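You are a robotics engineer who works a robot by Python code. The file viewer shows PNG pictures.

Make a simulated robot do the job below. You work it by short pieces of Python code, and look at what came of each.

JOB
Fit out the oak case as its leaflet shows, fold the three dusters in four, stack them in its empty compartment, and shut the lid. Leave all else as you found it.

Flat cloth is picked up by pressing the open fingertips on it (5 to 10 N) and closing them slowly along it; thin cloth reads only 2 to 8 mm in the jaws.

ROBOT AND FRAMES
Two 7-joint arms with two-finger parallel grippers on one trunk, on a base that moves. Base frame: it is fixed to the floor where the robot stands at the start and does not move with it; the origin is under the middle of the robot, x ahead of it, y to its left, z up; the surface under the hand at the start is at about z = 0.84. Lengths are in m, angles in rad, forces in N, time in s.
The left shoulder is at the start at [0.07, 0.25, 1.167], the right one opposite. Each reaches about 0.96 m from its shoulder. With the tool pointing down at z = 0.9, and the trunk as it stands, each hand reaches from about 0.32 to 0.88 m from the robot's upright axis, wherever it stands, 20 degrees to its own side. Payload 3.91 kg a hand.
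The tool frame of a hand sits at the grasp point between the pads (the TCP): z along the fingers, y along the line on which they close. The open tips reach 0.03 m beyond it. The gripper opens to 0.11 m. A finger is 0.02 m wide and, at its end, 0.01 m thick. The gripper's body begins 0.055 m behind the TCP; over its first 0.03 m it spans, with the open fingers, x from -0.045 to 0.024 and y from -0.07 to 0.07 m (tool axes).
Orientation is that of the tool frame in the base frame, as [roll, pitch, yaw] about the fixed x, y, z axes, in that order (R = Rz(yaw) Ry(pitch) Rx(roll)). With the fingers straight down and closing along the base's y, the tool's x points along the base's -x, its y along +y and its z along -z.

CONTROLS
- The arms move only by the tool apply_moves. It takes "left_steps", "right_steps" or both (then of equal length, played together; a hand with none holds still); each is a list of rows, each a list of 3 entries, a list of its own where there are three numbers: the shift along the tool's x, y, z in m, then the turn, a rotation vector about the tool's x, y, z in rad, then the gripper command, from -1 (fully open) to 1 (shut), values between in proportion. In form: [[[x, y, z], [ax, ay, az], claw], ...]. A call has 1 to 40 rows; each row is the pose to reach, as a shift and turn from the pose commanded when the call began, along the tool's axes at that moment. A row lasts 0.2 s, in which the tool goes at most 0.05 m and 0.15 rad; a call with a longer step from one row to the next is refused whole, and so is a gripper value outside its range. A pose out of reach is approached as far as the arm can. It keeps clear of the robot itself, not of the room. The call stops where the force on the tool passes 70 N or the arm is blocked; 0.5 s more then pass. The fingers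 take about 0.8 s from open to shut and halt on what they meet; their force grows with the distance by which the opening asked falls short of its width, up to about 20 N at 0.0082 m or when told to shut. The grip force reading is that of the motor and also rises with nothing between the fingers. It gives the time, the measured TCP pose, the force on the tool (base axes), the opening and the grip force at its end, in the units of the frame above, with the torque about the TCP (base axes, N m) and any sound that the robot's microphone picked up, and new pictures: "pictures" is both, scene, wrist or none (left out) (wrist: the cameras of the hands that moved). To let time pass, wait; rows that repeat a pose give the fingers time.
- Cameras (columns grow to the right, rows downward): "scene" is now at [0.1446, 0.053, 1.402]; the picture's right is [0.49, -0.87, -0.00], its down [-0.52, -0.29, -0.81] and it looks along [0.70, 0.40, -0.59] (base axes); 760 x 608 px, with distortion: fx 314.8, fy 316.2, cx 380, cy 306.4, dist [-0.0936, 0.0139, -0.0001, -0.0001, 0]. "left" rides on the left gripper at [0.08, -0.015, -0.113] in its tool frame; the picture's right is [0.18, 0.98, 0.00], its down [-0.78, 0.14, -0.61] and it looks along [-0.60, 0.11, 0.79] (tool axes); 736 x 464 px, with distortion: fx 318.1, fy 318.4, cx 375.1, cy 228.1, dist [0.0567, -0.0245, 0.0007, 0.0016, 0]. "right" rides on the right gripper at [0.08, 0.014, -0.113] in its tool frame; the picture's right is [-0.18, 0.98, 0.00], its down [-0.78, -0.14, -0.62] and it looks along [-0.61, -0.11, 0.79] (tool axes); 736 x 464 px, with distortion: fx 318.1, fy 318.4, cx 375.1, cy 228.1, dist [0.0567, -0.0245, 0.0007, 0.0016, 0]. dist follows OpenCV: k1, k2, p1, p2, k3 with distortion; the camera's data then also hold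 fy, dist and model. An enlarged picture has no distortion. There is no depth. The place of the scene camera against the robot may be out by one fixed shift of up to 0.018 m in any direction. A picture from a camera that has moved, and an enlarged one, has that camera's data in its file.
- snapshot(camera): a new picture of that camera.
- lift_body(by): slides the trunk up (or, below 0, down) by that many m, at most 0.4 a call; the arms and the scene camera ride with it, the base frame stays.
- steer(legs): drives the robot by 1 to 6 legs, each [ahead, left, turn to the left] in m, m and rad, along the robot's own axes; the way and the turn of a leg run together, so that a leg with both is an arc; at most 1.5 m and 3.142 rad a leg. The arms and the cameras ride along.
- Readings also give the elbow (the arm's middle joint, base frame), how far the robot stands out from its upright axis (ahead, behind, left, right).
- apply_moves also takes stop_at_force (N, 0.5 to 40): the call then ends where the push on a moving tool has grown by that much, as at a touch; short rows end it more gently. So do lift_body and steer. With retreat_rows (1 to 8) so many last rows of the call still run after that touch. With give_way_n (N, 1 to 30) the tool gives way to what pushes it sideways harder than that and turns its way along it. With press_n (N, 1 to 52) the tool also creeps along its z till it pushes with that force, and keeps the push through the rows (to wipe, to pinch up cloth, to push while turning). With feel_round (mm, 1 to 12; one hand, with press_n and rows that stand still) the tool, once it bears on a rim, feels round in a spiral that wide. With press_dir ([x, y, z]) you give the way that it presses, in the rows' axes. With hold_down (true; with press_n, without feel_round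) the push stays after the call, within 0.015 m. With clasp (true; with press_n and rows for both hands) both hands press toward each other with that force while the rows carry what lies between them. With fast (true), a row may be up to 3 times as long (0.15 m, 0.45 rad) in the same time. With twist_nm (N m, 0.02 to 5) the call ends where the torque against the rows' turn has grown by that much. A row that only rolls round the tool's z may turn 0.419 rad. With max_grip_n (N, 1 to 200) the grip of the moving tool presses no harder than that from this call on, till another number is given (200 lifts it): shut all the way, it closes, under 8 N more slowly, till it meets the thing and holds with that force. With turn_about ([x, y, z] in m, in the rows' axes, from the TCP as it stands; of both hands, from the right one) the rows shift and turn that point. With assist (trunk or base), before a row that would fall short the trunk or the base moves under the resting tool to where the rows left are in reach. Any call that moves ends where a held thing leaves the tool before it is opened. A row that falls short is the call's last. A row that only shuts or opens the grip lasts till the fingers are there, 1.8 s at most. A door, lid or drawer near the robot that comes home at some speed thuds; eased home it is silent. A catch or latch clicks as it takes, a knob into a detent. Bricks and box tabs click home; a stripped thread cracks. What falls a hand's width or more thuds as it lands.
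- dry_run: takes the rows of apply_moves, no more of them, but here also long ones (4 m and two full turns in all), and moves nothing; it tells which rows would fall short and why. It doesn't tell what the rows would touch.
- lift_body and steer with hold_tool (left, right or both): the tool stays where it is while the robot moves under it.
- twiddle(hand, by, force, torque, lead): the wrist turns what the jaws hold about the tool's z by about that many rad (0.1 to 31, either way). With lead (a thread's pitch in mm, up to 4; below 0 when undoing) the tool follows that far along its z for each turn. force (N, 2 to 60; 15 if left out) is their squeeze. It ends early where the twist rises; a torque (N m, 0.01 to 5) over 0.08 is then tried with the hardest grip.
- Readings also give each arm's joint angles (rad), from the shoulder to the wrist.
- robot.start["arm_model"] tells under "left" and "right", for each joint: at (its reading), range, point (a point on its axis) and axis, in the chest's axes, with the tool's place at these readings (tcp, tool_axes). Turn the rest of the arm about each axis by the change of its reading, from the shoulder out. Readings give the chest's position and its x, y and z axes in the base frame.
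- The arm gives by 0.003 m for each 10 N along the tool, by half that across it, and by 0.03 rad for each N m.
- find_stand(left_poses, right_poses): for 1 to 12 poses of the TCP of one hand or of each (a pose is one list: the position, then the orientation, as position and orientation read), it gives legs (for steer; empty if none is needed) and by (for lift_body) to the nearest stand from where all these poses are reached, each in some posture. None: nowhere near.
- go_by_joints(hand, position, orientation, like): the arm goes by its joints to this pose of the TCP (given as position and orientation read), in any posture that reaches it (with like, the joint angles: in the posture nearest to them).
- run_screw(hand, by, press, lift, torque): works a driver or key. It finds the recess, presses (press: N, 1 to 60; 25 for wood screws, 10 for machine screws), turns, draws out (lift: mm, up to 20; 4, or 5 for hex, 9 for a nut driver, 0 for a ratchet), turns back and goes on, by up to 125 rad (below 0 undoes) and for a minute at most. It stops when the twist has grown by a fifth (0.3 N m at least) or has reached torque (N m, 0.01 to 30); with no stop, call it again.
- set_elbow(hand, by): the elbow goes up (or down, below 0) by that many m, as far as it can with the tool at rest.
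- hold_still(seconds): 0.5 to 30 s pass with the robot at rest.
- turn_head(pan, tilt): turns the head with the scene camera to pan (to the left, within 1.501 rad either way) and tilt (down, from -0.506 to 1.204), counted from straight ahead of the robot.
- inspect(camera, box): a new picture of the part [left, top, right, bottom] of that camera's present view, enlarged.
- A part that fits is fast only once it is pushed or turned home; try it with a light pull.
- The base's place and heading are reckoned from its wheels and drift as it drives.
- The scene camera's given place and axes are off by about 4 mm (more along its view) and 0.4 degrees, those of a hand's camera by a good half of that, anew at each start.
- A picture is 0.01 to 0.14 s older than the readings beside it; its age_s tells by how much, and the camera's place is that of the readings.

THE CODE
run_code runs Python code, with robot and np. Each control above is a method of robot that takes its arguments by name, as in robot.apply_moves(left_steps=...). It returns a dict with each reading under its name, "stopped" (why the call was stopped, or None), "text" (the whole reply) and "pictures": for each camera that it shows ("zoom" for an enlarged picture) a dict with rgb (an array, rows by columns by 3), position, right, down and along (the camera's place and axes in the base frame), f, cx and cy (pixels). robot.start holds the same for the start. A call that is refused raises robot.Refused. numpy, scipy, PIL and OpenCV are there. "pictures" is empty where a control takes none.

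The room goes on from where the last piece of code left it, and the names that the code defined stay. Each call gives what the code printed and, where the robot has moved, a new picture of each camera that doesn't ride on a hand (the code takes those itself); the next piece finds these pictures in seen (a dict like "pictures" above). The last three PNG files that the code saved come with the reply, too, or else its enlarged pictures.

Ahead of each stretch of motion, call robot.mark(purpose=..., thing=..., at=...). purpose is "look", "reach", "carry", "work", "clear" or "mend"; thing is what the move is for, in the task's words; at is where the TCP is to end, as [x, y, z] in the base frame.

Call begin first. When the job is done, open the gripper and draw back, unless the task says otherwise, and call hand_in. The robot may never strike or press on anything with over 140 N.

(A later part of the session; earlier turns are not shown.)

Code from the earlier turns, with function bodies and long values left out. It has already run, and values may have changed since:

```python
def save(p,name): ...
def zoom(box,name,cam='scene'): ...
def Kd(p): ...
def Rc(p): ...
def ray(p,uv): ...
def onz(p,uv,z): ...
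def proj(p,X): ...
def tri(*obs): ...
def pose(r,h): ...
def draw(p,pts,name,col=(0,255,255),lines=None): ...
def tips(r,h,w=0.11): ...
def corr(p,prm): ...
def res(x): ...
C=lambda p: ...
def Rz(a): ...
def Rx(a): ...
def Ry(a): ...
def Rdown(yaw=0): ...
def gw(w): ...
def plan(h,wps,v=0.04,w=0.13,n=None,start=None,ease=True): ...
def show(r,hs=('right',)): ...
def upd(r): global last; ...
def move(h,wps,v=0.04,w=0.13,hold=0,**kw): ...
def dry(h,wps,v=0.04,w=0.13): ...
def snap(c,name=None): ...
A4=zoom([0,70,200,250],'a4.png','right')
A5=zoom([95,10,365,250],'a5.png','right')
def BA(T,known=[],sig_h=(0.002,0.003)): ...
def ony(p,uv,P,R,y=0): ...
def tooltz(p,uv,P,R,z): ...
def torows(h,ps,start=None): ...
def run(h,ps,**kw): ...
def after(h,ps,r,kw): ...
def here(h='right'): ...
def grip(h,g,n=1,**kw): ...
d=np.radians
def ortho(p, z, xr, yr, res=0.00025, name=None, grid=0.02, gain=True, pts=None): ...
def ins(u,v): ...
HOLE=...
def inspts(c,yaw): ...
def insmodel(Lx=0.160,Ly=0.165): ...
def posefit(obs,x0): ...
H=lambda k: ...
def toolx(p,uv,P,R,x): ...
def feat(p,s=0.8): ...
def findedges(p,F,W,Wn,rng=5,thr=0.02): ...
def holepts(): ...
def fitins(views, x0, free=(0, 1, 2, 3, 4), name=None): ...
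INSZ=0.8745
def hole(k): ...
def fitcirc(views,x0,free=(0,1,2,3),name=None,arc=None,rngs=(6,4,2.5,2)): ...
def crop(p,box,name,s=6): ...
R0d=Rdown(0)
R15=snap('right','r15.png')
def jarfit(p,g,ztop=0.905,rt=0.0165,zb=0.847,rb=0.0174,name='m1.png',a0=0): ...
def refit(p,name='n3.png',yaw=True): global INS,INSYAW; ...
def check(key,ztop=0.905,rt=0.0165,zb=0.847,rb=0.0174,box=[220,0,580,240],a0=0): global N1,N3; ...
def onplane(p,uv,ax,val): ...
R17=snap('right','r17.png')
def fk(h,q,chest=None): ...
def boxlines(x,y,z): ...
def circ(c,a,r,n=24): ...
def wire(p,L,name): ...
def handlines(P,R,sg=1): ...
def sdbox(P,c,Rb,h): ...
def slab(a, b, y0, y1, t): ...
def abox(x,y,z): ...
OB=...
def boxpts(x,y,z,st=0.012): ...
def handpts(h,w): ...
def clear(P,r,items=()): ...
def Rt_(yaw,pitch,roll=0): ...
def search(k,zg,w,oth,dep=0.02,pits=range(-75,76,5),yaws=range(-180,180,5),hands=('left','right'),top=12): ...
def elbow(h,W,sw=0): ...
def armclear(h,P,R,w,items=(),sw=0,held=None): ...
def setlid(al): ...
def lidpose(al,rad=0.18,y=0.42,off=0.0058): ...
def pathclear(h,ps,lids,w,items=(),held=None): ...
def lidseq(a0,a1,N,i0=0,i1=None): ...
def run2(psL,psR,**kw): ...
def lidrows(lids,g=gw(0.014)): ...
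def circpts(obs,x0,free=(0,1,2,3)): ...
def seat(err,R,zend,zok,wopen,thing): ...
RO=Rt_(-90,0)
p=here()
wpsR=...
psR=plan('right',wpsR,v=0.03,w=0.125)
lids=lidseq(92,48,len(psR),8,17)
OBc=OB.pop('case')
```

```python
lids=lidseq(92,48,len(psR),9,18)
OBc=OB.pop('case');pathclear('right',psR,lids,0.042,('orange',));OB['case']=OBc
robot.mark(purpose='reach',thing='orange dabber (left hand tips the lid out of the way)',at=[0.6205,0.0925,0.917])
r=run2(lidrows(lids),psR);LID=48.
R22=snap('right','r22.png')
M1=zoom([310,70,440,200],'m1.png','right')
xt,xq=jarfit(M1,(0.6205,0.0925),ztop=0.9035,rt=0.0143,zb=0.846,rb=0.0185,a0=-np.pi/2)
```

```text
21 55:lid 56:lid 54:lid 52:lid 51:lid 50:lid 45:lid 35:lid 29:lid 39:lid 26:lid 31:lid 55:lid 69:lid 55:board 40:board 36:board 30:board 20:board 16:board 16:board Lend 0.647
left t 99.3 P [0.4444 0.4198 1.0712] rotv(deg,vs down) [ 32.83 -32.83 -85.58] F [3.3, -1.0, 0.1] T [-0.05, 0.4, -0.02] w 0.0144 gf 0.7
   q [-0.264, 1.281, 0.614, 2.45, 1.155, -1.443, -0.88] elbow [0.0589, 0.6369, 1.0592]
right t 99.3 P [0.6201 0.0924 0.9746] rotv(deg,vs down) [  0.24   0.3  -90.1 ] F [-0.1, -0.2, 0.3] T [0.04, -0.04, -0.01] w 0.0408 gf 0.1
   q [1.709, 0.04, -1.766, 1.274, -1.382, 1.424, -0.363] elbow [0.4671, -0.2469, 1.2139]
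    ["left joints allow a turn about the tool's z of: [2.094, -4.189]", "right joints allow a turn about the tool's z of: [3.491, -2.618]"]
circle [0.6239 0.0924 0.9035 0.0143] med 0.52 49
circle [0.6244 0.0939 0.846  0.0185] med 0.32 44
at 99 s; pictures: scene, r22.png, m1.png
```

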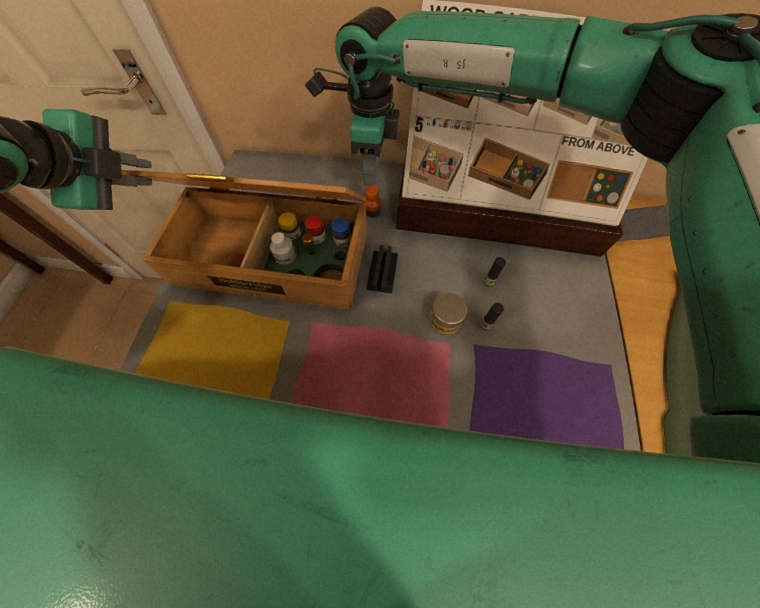

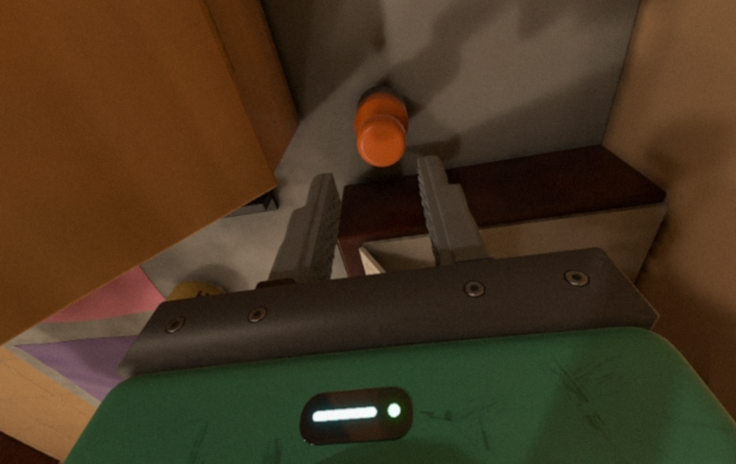

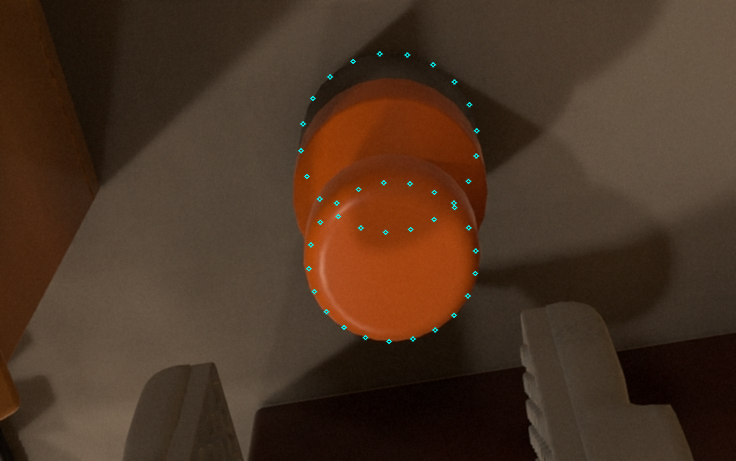

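```python
r=move('right',[((0.6236,0.0935,0.955),RO,gw(0.041)),((0.6236,0.0935,0.917),RO,gw(0.04))],v=0.02,stop_at_force=6)
if not r['stopped']:
    grip('right',1.)
    PICK=here().copy();hb=hole('orange')
    R23=snap('right','r23.png')
    wpsR=[((0.6225,0.0935,0.99),RO,1.),((0.615,0.09,1.06),RO,1.),((0.575,0.025,1.085),Rt_(-72,0),1.),((0.49,0.005,1.075),Rt_(-42,0),1.),((0.425,0.10,1.05),Rt_(-12,0),1.),((hb[0],hb[1]-0.005,1.015),R0d,1.),((hb[0],hb[1],PICK[2]+0.037),R0d,1.)]
    psR=plan('right',wpsR,v=0.03,w=0.125);psR+=[psR[-1]];lids=lidseq(48,104.7,len(psR),4,16)
    print(np.abs(np.diff(lids)).max()*np.pi/180)
    OBc=OB.pop('case');pathclear('right',psR,lids,0.03,(),held=(0.02,0.055,0.019));OB['case']=OBc
    print(robot.dry_run(right_steps=torows('right',psR),left_steps=torows('left',lidrows(lids)))['text'])
```

```text
right t 102.0 P [0.6232 0.0932 0.9173] rotv(deg,vs down) [  0.24   0.3  -90.1 ] F [0.3, 0.1, -0.2] T [-0.02, 0.04, 0.01] w 0.0408 gf 0.0
   q [1.632, 0.026, -1.81, 1.248, -1.436, 1.358, -0.367] elbow [0.47, -0.241, 1.1818]
    ["right joints allow a turn about the tool's z of: [3.665, -2.618]"]
right t 102.6 P [0.6234 0.0929 0.9174] rotv(deg,vs down) [  0.15   0.21 -90.1 ] F [0.0, -0.4, 0.1] T [0.02, -0.03, 0.0] w 0.028 gf 20.0
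   q [1.632, 0.026, -1.81, 1.248, -1.436, 1.36, -0.368] elbow [0.47, -0.241, 1.1818]
    ["right joints allow a turn about the tool's z of: [3.665, -2.618]"]
0.1025108227851046
24 15:table 17:board 17:board 20:board 32:board 41:board 42:board 57:board 58:lid 54:lid 33:lid 45:lid 64:lid 69:lid 91:lid 109:holder 106:holder 113:holder 113:table 101:table 83:table 52:table 35:table 35:table Lend 0.573
every row is in reach
at 103 s; pictures: scene, r23.png
```

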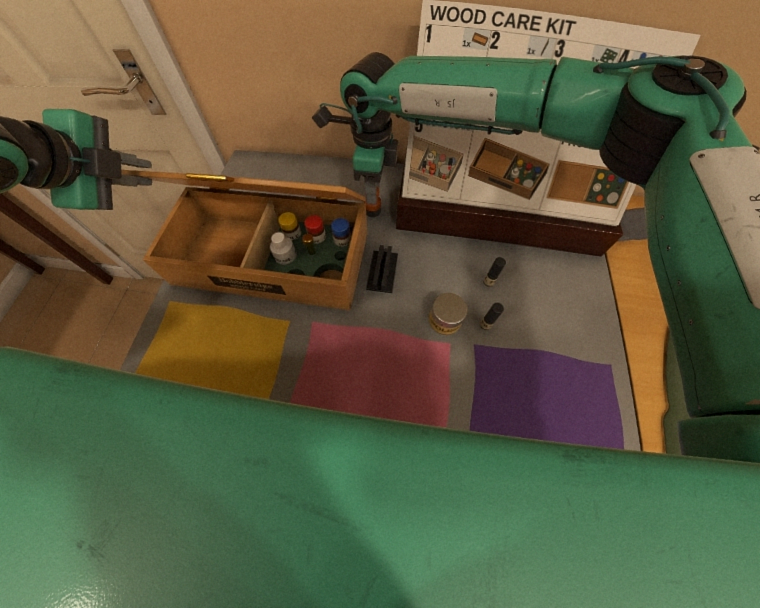

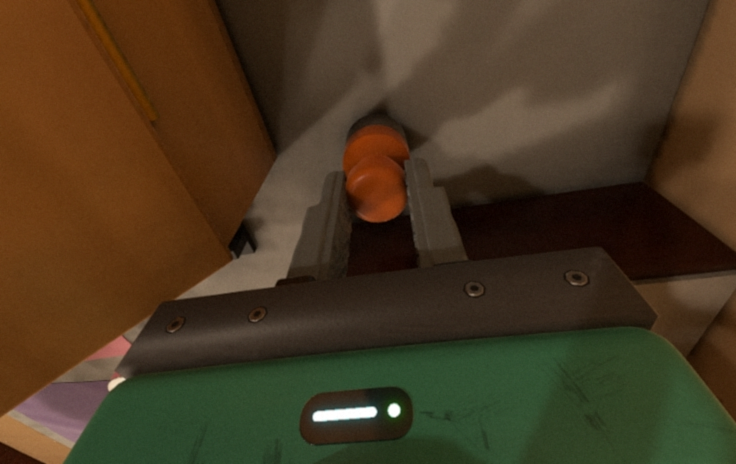

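```python
N0=zoom([300,90,460,250],'n0.png','right')
xt0,xq0=jarfit(N0,here(),0.9035,0.0143,0.846,0.0185,'n0.png',-np.pi/2)
robot.mark(purpose='carry',thing='orange dabber',at=[hb[0],hb[1],0.927])
r=run2(lidrows(lids),psR);LID=104.7
err=check('orange',ztop=0.9035,rt=0.0143,zb=0.846,rb=0.0185,box=[200,40,560,280])
```

```text
circle [0.6239 0.0921 0.9035 0.0143] med 0.29 49
circle [0.6237 0.0941 0.846  0.0185] med 0.35 38
left t 107.6 P [0.6126 0.4199 1.1071] rotv(deg,vs down) [-11.67  11.24 -89.61] F [4.8, -0.9, 0.1] T [0.04, 0.55, -0.19] w 0.0141 gf 0.1
   q [-0.824, 2.395, 0.651, 1.365, 2.244, -1.613, -1.271] elbow [0.3019, 0.513, 1.356]
right t 107.6 P [0.4156 0.2098 0.9544] rotv(deg,vs down) [0.02 0.11 0.03] F [0.4, 0.2, -0.7] T [-0.05, 0.07, 0.0] w 0.028 gf 20.1
   q [1.662, -0.185, -1.691, 1.58, -1.485, 1.433, -1.388] elbow [0.4578, -0.1572, 1.1961]
    ["left joints allow a turn about the tool's z of: [1.745, -4.363]", "right joints allow a turn about the tool's z of: [4.538, -1.571]"]
fit [0.4693 0.191  0.8745] yaw -0.87 scale 1.0 med 0.78 229
circle [0.4158 0.2098 0.9405 0.0143] med 0.27 50
circle [0.415  0.2088 0.883  0.0185] med 0.92 28
hole [0.4163 0.2091] err base [0.0012 0.0003] err top [ 0.0005 -0.0007]
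at 108 s; pictures: scene, n0.png, n3.png, n1.png
```

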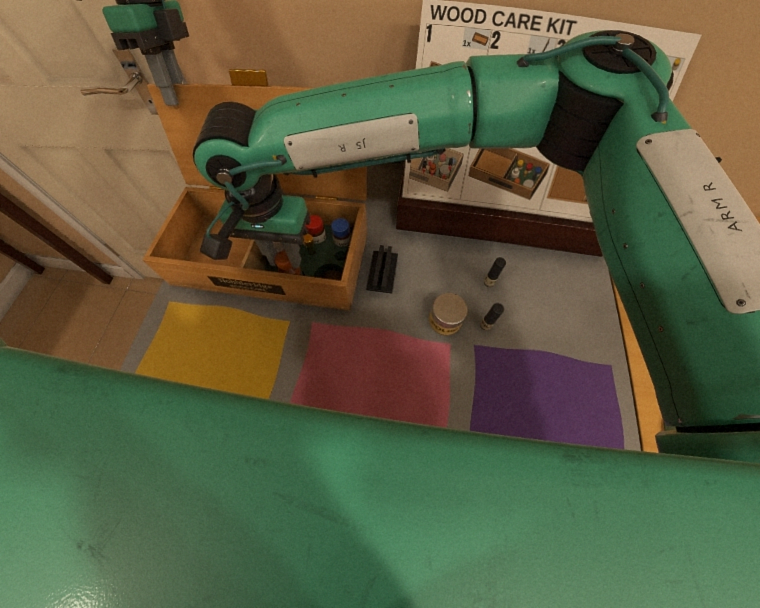

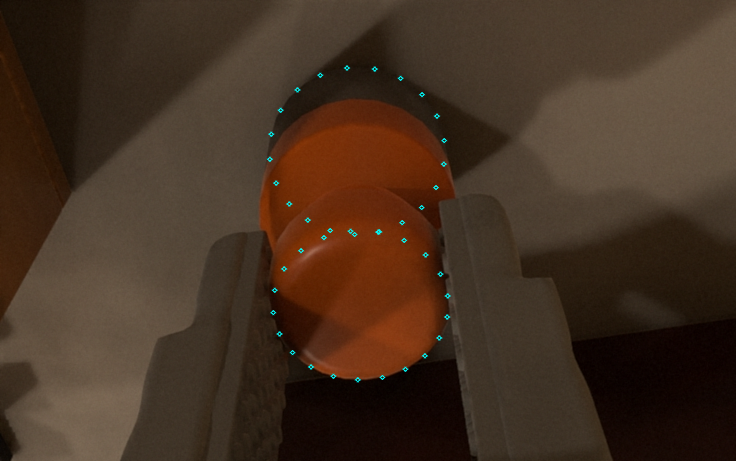

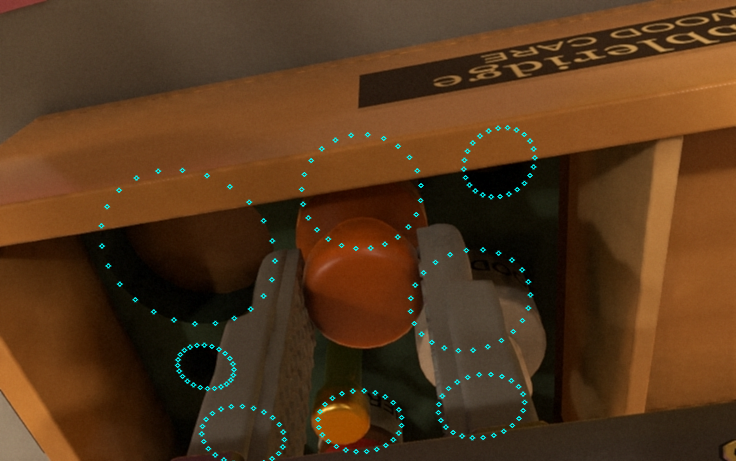

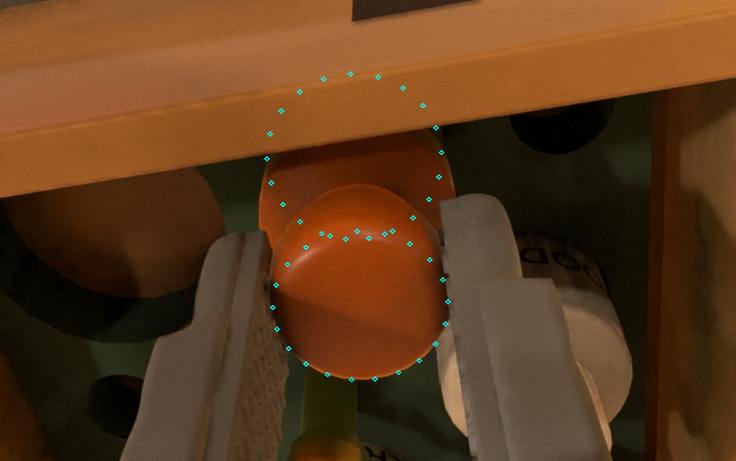

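```python
seat(np.array([0.0009,-0.0009]),R0d,0.923,0.931,0.035,'orange dabber')
N2=zoom([240,190,380,305],'n2.png')
```

```text
right t 109.8 P [0.4167 0.2089 0.9271] rotv(deg,vs down) [-0.09  0.11  0.03] F [0.3, -0.2, 0.4] T [0.04, -0.04, -0.02] w 0.028 gf 19.8
   q [1.625, -0.188, -1.73, 1.573, -1.52, 1.401, -1.388] elbow [0.459, -0.1561, 1.1813]
STOPPED stopped in row 8 (right hand): the force on the tool changed by as much as was asked; the commanded pose now lies on the row's line, as far along as the tool got
    ["right joints allow a turn about the tool's z of: [4.363, -1.571]", "stopped in row 8 (right hand): the force on the tool changed by as much as was asked; the commanded pose now lies on the row's line, as far along as the tool got"]
right t 110.4 P [0.4158 0.2082 0.9272] rotv(deg,vs down) [-0.09  0.11  0.03] F [0.0, 0.1, -0.1] T [-0.01, 0.0, 0.0] w 0.035 gf 0.0
   q [1.625, -0.188, -1.73, 1.576, -1.52, 1.401, -1.386] elbow [0.459, -0.1561, 1.1813]
    ["right joints allow a turn about the tool's z of: [4.363, -1.571]"]
at 110 s; pictures: scene, n2.png
```

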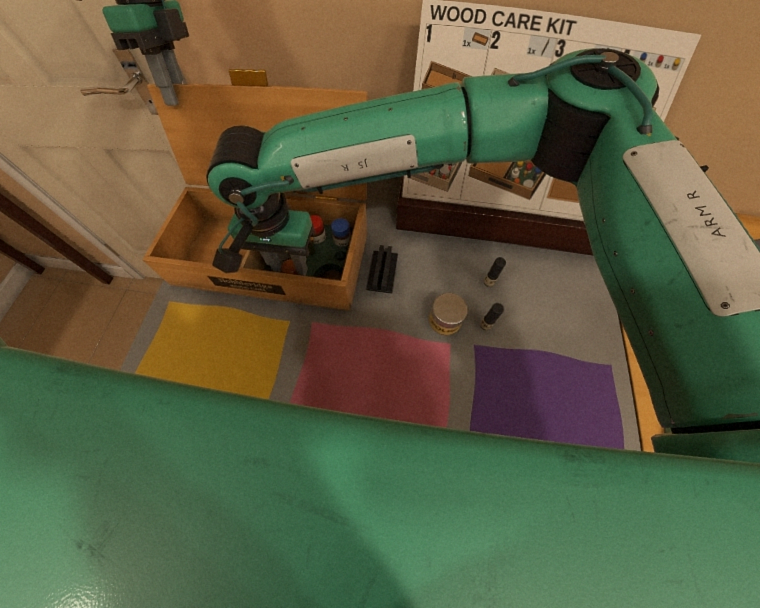

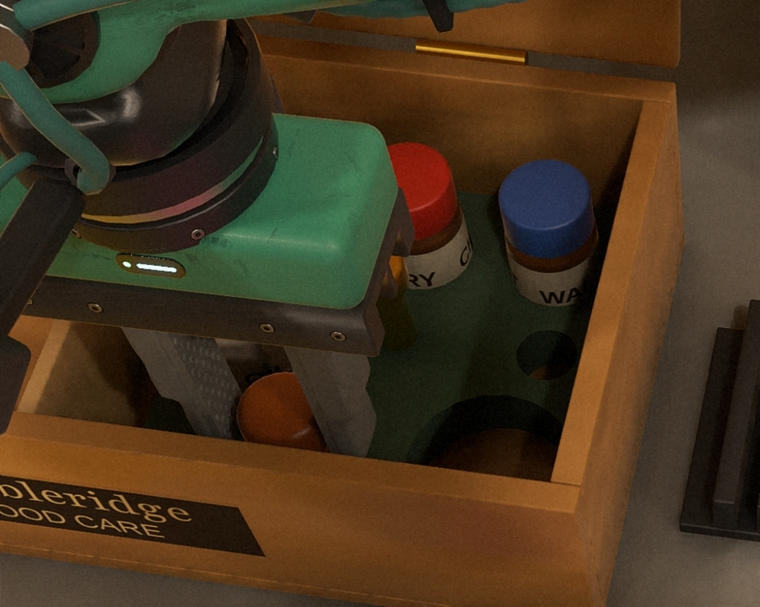

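```python
setlid(105)
RT=Rt_(-45.8,0);p=here()
wpsR=[((p[0],p[1],0.985),R0d,gw(0.036)),((0.41,0.15,1.02),Rt_(-10,0),gw(0.05)),((0.39,0.0,1.015),Rt_(-35,0),gw(0.075)),((0.383,-0.076,0.965),RT,gw(0.08))]
psR=plan('right',wpsR,v=0.036,w=0.125)
psL=[(*lidpose(105),gw(0.03))]*2+plan('left',[(*lidpose(105,0.235),gw(0.04)),(np.array([0.53,0.45,1.21]),Rt_(-75,0),gw(0.04))],n=len(psR)-2)
robot.mark(purpose='reach',thing='polish tin (left hand lets go of the lid)',at=[0.383,-0.076,0.914])
r=run2(psL,psR)
R24=snap('right','r24.png')
M1=zoom([280,50,480,210],'m1.png','right')
xt,xq=jarfit(M1,(0.383,-0.076),ztop=0.896,rt=0.029,zb=0.846,rb=0.029,a0=d(-45))
```

```text
left t 113.3 P [0.5306 0.4505 1.209 ] rotv(deg,vs down) [ -0.18  -0.4  -75.03] F [4.2, -0.5, 0.6] T [-0.01, 0.5, -0.12] w 0.0402 gf 0.0
   q [-0.4, 2.173, 0.579, 1.653, 2.129, -1.609, -0.923] elbow [0.1771, 0.5739, 1.3738]
right t 113.3 P [ 0.3833 -0.0758  0.9642] rotv(deg,vs down) [ -0.02  -0.12 -45.93] F [-0.3, -0.1, -0.3] T [0.02, -0.04, 0.0] w 0.0787 gf 0.0
   q [1.717, 0.546, -1.744, 2.293, -1.545, 1.417, -0.607] elbow [0.4189, -0.441, 1.2119]
    ["left joints allow a turn about the tool's z of: [2.094, -4.189]", "right joints allow a turn about the tool's z of: [3.665, -2.269]"]
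circle [ 0.3894 -0.0739  0.896   0.029 ] med 0.42 41
circle [ 0.3912 -0.074   0.846   0.029 ] med 0.58 47
at 113 s; pictures: scene, r24.png, m1.png
```

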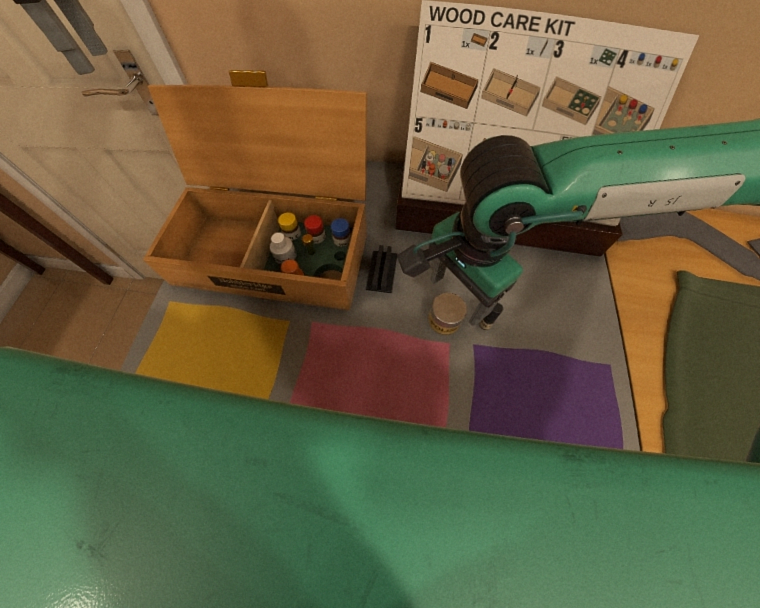

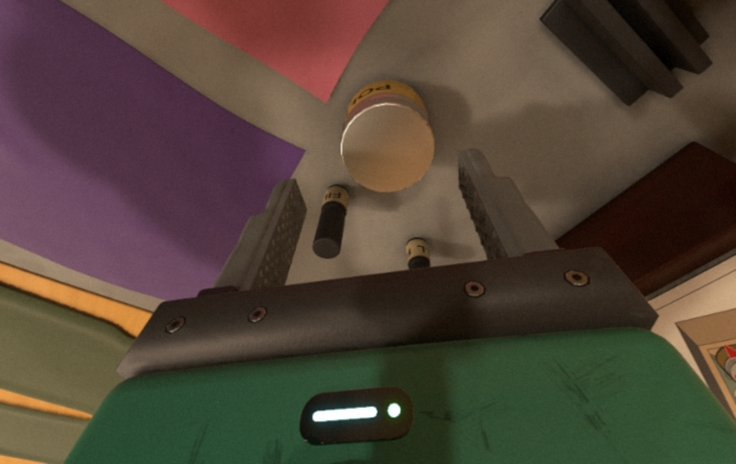

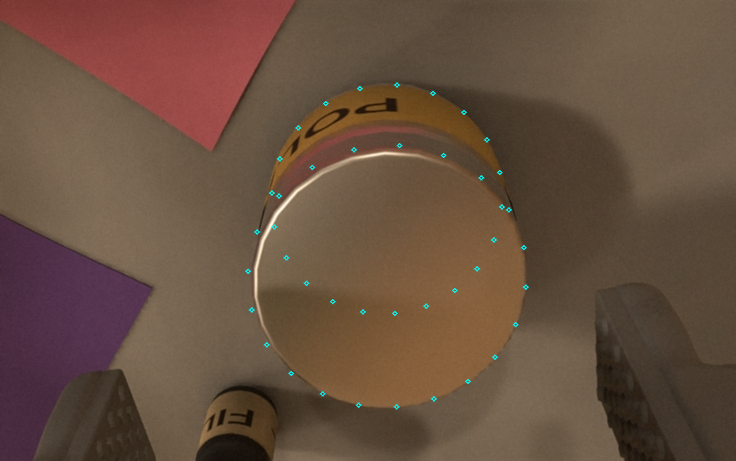

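```python
xa=fitcirc([M1],[0.390,-0.074,0.896,0.028],free=(0,1,3),rngs=(10,6,3),name='m1.png')
xb=fitcirc([M1],[0.390,-0.074,0.847,0.029],free=(0,1,3),arc=(d(-45)+np.pi-1.2,d(-45)+np.pi+1.2),rngs=(10,6,3))
xc=fitcirc([R17],[0.388,-0.074,0.896,0.028],free=(0,1,3),rngs=(5,3,2))
xd=fitcirc([A5],[0.388,-0.074,0.896,0.028],free=(0,1,3),rngs=(10,6,3))
xe=fitcirc([R17,A5,M1],[0.389,-0.074,0.896,0.028],rngs=(10,6,3))
print('sticks',tri((R17,(352,122)),(R24,(326,247)),(A4,(323,76))),tri((R17,(367,219)),(A4,(467,331)),(R15,(132,175))))
```

```text
circle [ 0.3902 -0.074   0.896   0.0284] med 0.49 67
circle [ 0.3914 -0.0746  0.847   0.0296] med 0.34 49
circle [ 0.3896 -0.075   0.896   0.0285] med 0.2 72
circle [ 0.3871 -0.0737  0.896   0.0285] med 0.21 71
circle [ 0.3906 -0.0747  0.8942  0.0287] med 0.6 177
sticks (array([ 0.3889, -0.1477,  0.9152]), [0.7, 1.3, 1.7]) (array([ 0.4783, -0.1543,  0.9164]), [0.7, 0.4, 1.1])
at 113 s; pictures: m1.png
```

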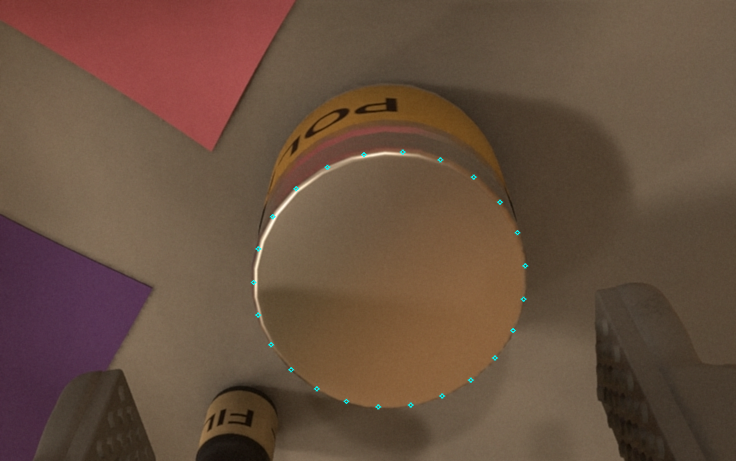

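```python
r=move('right',[((0.3905,-0.0743,0.94),RT,gw(0.076)),((0.3907,-0.0743,0.912),RT,gw(0.073))],v=0.022)
grip('right',1.)
PICK=here().copy();hb=hole('tin')
N0=zoom([280,70,480,250],'n0.png','right')
xt0,xq0=jarfit(N0,here(),0.895,0.0285,0.846,0.0291,'n0.png',d(-45));print('rel',xt0[:2]-PICK[:2],xq0[:2]-PICK[:2])
robot.mark(purpose='carry',thing='polish tin',at=[hb[0],hb[1],0.931])
r=move('right',[((0.391,-0.07,0.97),RT,1.),((0.40,-0.01,1.012),RT,1.),((0.42,0.11,1.016),RT,1.),((hb[0],hb[1],0.995),RT,1.),((hb[0],hb[1],PICK[2]+0.038),RT,1.)],v=0.033,hold=1)
N3=zoom([230,20,620,280],'n3.png','right'); N1=zoom([280,70,480,250],'n1.png','right')
refit(N3,yaw=False)
dz=here()[2]-PICK[2]
xt,xq=jarfit(N1,here(),0.895+dz,0.0285,0.846+dz,0.0291,'n1.png',d(-45))
hh=hole('tin');print(hh,hh-xq[:2],hh-xt[:2],'rel',xt[:2]-here()[:2],xq[:2]-here()[:2])
```

```text
right t 114.5 P [ 0.391  -0.0744  0.9116] rotv(deg,vs down) [  0.04   0.18 -45.81] F [-0.3, 0.2, 0.3] T [-0.02, -0.04, 0.0] w 0.0728 gf 0.0
   q [1.639, 0.532, -1.826, 2.255, -1.667, 1.36, -0.616] elbow [0.4242, -0.4361, 1.1821]
    ["right joints allow a turn about the tool's z of: [3.665, -2.269]"]
right t 115.5 P [ 0.391  -0.0742  0.9121] rotv(deg,vs down) [  0.15  -0.19 -45.81] F [-0.5, -0.2, 0.3] T [0.02, -0.07, 0.0] w 0.0565 gf 20.0
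   q [1.639, 0.531, -1.826, 2.258, -1.672, 1.361, -0.611] elbow [0.4242, -0.4361, 1.1821]
    ["right joints allow a turn about the tool's z of: [3.665, -2.269]"]
circle [ 0.3907 -0.0733  0.895   0.0285] med 0.44 48
circle [ 0.3916 -0.073   0.846   0.0291] med 0.99 47
rel [-0.0003  0.0009] [0.0006 0.0012]
right t 118.4 P [0.4262 0.1463 0.9506] rotv(deg,vs down) [  0.09  -0.04 -45.81] F [-0.6, -0.5, -1.0] T [0.09, -0.09, 0.01] w 0.0565 gf 20.3
   q [1.691, -0.03, -1.731, 1.737, -1.484, 1.388, -0.593] elbow [0.4669, -0.2182, 1.2081]
    ["right joints allow a turn about the tool's z of: [3.665, -2.269]"]
fit [0.4765 0.1893 0.8745] yaw -0.87 scale 1.0 med 1.14 142
circle [0.4265 0.147  0.9335 0.0285] med 0.32 47
circle [0.4264 0.1475 0.8845 0.0291] med 0.4 47
[0.4338 0.1442] [ 0.0074 -0.0033] [ 0.0073 -0.0028] rel [0.0003 0.0007] [0.0002 0.0012]
at 118 s; pictures: scene, n0.png, n3.png, n1.png
```

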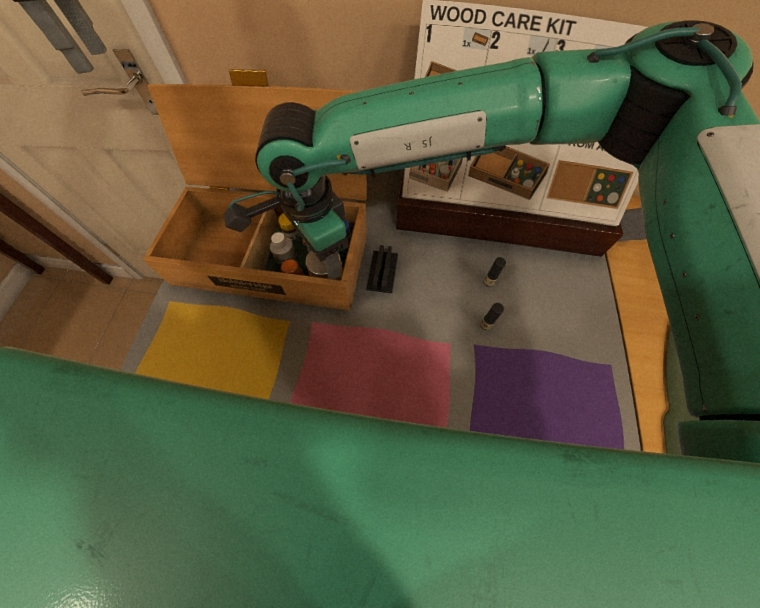

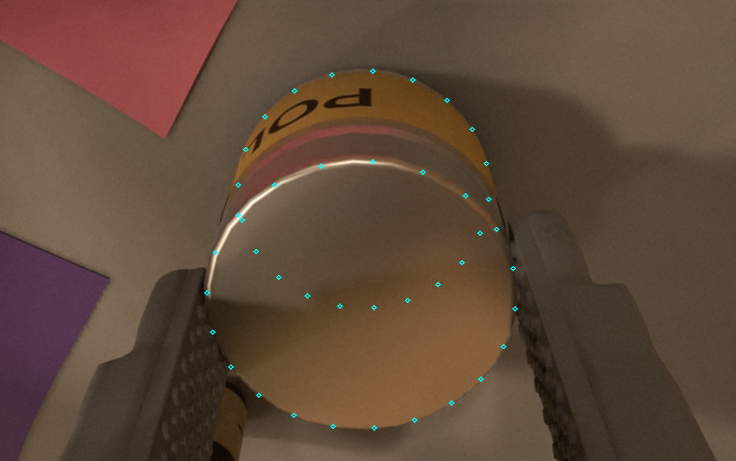

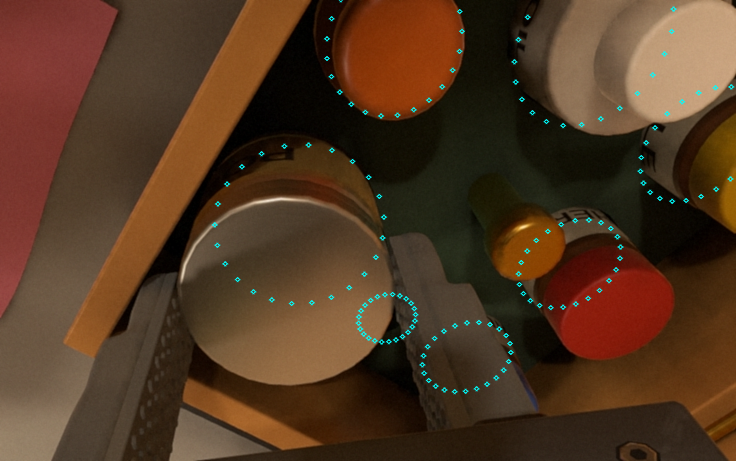

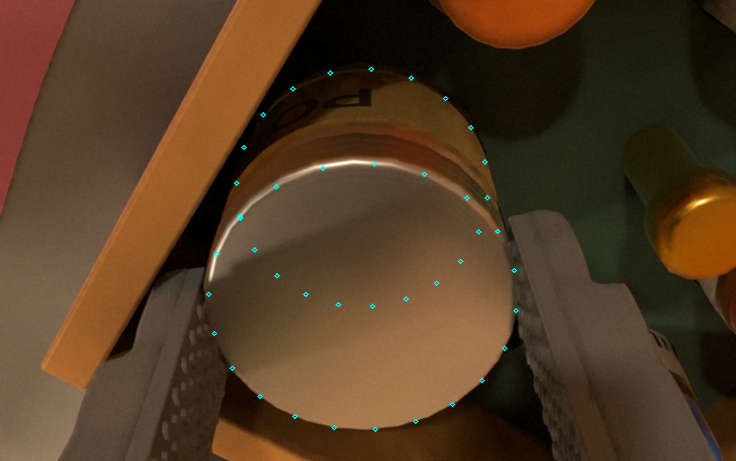

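```python
INS=np.array([0.4690,0.1905]);INSYAW=d(-0.8)
def bright(p,g=0.45,top=None):
    q=dict(p);im=p['rgb'].astype(float);q['rgb']=np.clip((im/(top or np.percentile(im,99)))**g*255,0,255).astype(np.uint8);return q
ims=[zoom([280,40,560,240],'n2.png','right') for _ in range(6)]
Nb=dict(ims[0]);Nb['rgb']=np.mean([i['rgb'].astype(float) for i in ims],0)
Nb=bright(Nb,0.6,90)
pts=[list(hole(k))+[HOLE[k][1]/2] for k in HOLE]
_=ortho(Nb,INSZ,(0.38,0.52),(0.10,0.25),res=0.0002,name='o1.png',pts=pts,gain=False,grid=None)
_=ortho(N3,0.931,(0.37,0.45),(0.08,0.22),res=0.0002,name='o2.png',grid=0.01)
save(Nb,'n2.png')
```

```text
at 118 s; pictures: o1.png, o2.png, n2.png
```

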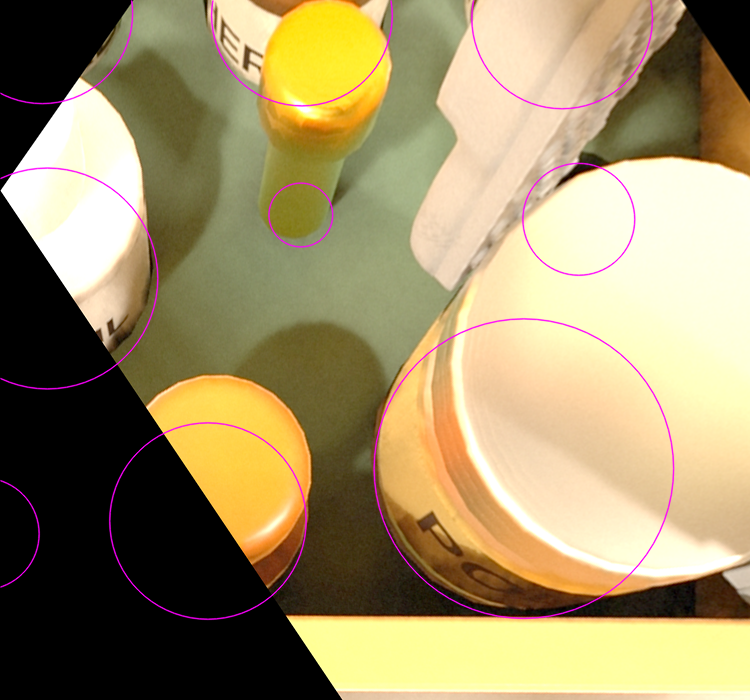

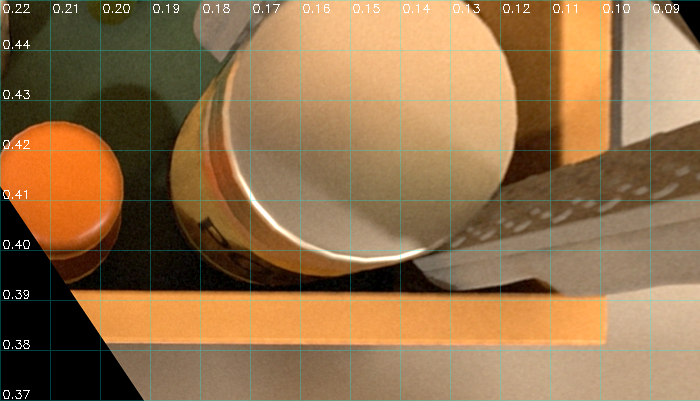

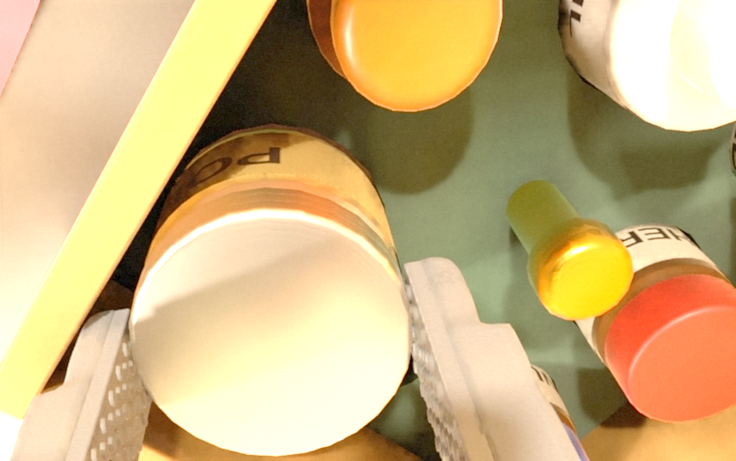

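```python
p=here();RT2=Rt_(-44,0)
r=move('right',[((p[0]+0.0017,p[1]-0.0006,p[2]-0.002),RT2,1.),((p[0]+0.0017,p[1]-0.0006,0.9325),RT2,1.)],v=0.004,stop_at_force=3)
N2=zoom([280,190,380,305],'n2.png')
N1=zoom([280,70,480,250],'n1.png','right');save(bright(N1,0.6,140),'n1.png')
```

```text
right t 120.0 P [0.4282 0.1463 0.9322] rotv(deg,vs down) [ -0.2    0.08 -44.09] F [0.0, 0.1, -1.2] T [-0.04, 0.0, 0.01] w 0.0565 gf 20.5
   q [1.665, -0.035, -1.756, 1.726, -1.508, 1.372, -0.627] elbow [0.468, -0.2169, 1.1972]
    ["right joints allow a turn about the tool's z of: [3.665, -2.269]"]
at 120 s; pictures: scene, n2.png, n1.png
```

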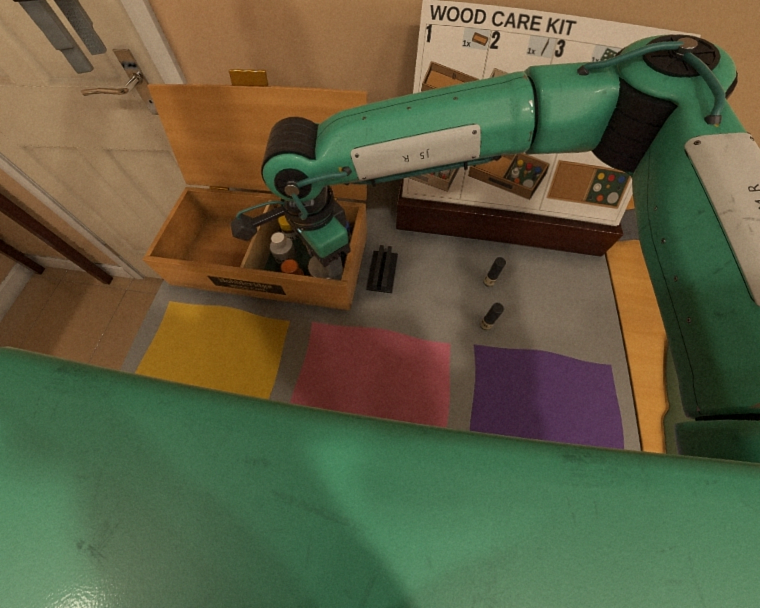

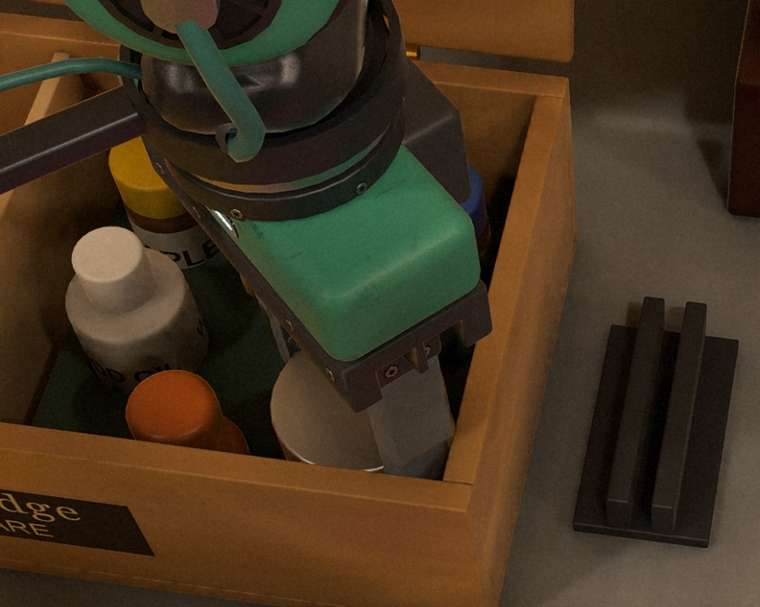

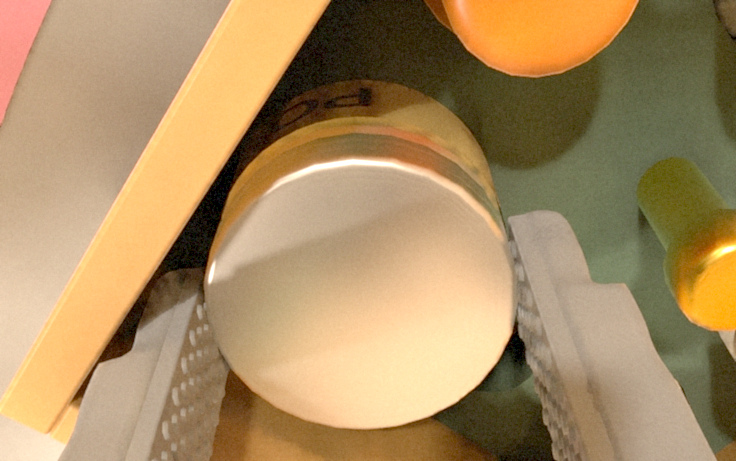

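```python
robot.mark(purpose='clear',thing='polish tin',at=[0.428,0.146,0.99])
grip('right',gw(0.0605))
N1=zoom([280,70,480,250],'n1.png','right')
xt=fitcirc([N1],[0.428,0.1466,0.9045,0.0285],free=(0,1,2),rngs=(16,10,6,3),name='n1.png')
robot.mark(purpose='reach',thing='filler stick',at=[0.478,-0.154,0.928])
p=here()
r=move('right',[((p[0],p[1],0.97),RT2,gw(0.0605)),((p[0]+0.002,p[1]-0.005,0.995),RT2,gw(0.058)),((0.445,0.06,1.01),Rt_(-30,0),gw(0.05)),((0.47,-0.10,1.005),Rt_(-5,0),gw(0.042)),((0.4783,-0.1543,0.975),R0d,gw(0.042))],v=0.036)
M1=zoom([320,70,440,200],'m1.png','right')
xt,xq=jarfit(M1,(0.4783,-0.1543),ztop=0.915,rt=0.0095,zb=0.847,rb=0.0102)
```

```text
right t 120.7 P [0.4281 0.1454 0.9326] rotv(deg,vs down) [ -0.2    0.08 -44.09] F [-0.2, 0.6, -0.2] T [-0.09, -0.04, 0.0] w 0.0605 gf 0.0
   q [1.665, -0.033, -1.756, 1.726, -1.506, 1.372, -0.627] elbow [0.468, -0.2169, 1.1972]
    ["right joints allow a turn about the tool's z of: [3.665, -2.269]"]
circle [0.4278 0.1464 0.9057 0.0285] med 0.39 66
right t 123.6 P [ 0.4779 -0.154   0.974 ] rotv(deg,vs down) [-0.09  0.   -0.09] F [-0.1, 0.3, -0.4] T [-0.07, 0.0, 0.0] w 0.0432 gf 0.1
   q [1.696, 0.756, -1.707, 2.11, -1.522, 1.482, -1.792] elbow [0.3731, -0.51, 1.1979]
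    ["right joints allow a turn about the tool's z of: [4.712, -1.047]"]
circle [ 0.4808 -0.1561  0.915   0.0095] med 0.18 50
circle [ 0.4817 -0.1563  0.847   0.0102] med 0.07 50
at 124 s; pictures: scene, n1.png, m1.png
```

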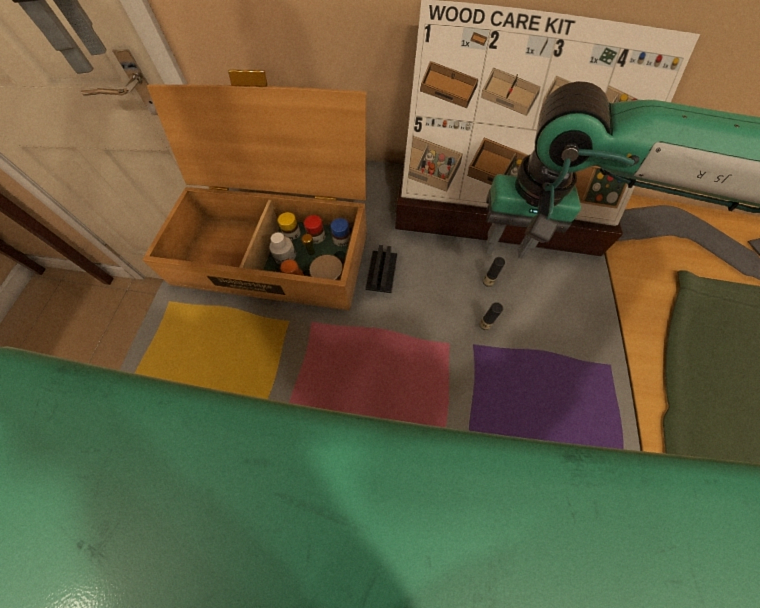

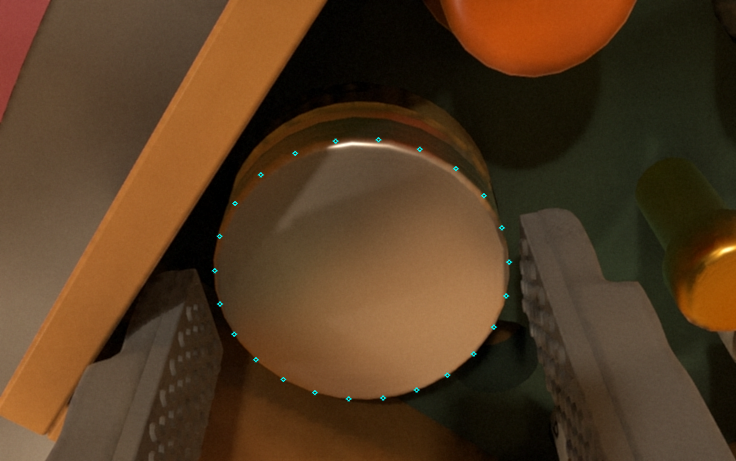

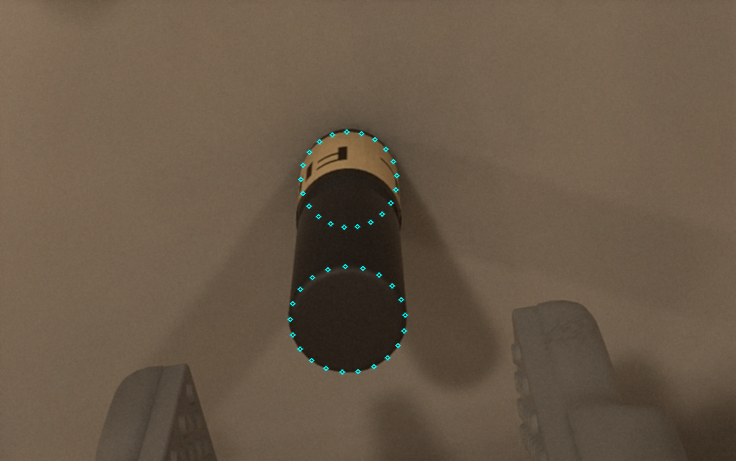

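```python
r=move('right',[((0.4808,-0.1562,0.926),R0d,gw(0.036))],v=0.025)
grip('right',1.)
PICK=here().copy();INS=np.array([0.4695,0.1900]);hb=hole('stickR')
robot.mark(purpose='carry',thing='filler stick',at=[hb[0],hb[1],0.936])
r=move('right',[((0.481,-0.15,0.985),R0d,1.),((0.48,-0.07,1.028),R0d,1.),((0.478,0.09,1.03),R0d,1.),((hb[0],hb[1],1.005),R0d,1.),((hb[0],hb[1],PICK[2]+0.04),R0d,1.)],v=0.038,hold=1)
def stickcheck(key):
    global N1
    ims=[zoom([310,70,450,230],'n1.png','right') for _ in range(4)]
    N1=dict(ims[0]);N1['rgb']=np.mean([i['rgb'].astype(float) for i in ims],0).astype(np.uint8)
    dz=here()[2]-PICK[2]
    xt,xq=jarfit(N1,here(),0.915+dz,0.0095,0.8495+dz,0.0102,'n1.png')
    _=ortho(bright(N1,0.6,110),INSZ,(hb[0]-0.03,hb[0]+0.04),(hb[1]-0.04,hb[1]+0.04),res=0.0001,name='o1.png',pts=[list(hole(key))+[HOLE[key][1]/2]],gain=False,grid=None)
    return xt,xq
xt,xq=stickcheck('stickR');print(hb,here())
```

```text
right t 124.5 P [ 0.4805 -0.1565  0.9262] rotv(deg,vs down) [ 0.02  0.23 -0.09] F [-0.3, 0.2, -0.2] T [-0.03, -0.04, -0.01] w 0.0362 gf 0.0
   q [1.614, 0.754, -1.749, 2.094, -1.62, 1.424, -1.798] elbow [0.375, -0.509, 1.1721]
    ["right joints allow a turn about the tool's z of: [4.712, -1.047]"]
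right t 125.0 P [ 0.4806 -0.1569  0.9265] rotv(deg,vs down) [ 0.02  0.23 -0.09] F [0.1, 0.1, 0.0] T [-0.03, 0.02, -0.01] w 0.0182 gf 20.4
   q [1.614, 0.754, -1.749, 2.094, -1.618, 1.426, -1.799] elbow [0.375, -0.51, 1.1718]
    ["right joints allow a turn about the tool's z of: [4.712, -1.047]"]
right t 128.0 P [0.4769 0.1346 0.9673] rotv(deg,vs down) [ 0.09 -0.11 -0.09] F [0.1, 0.1, -0.6] T [-0.03, 0.01, 0.0] w 0.0182 gf 19.7
   q [1.672, 0.016, -1.684, 1.641, -1.482, 1.449, -1.525] elbow [0.4681, -0.236, 1.201]
    ["right joints allow a turn about the tool's z of: [4.887, -1.396]"]
circle [0.4768 0.1351 0.9558 0.0095] med 0.25 44
circle [0.4772 0.1352 0.8903 0.0102] med 0.22 50
[0.4767 0.1338] [0.4769 0.1346 0.9673]
at 128 s; pictures: scene, n1.png, o1.png
```

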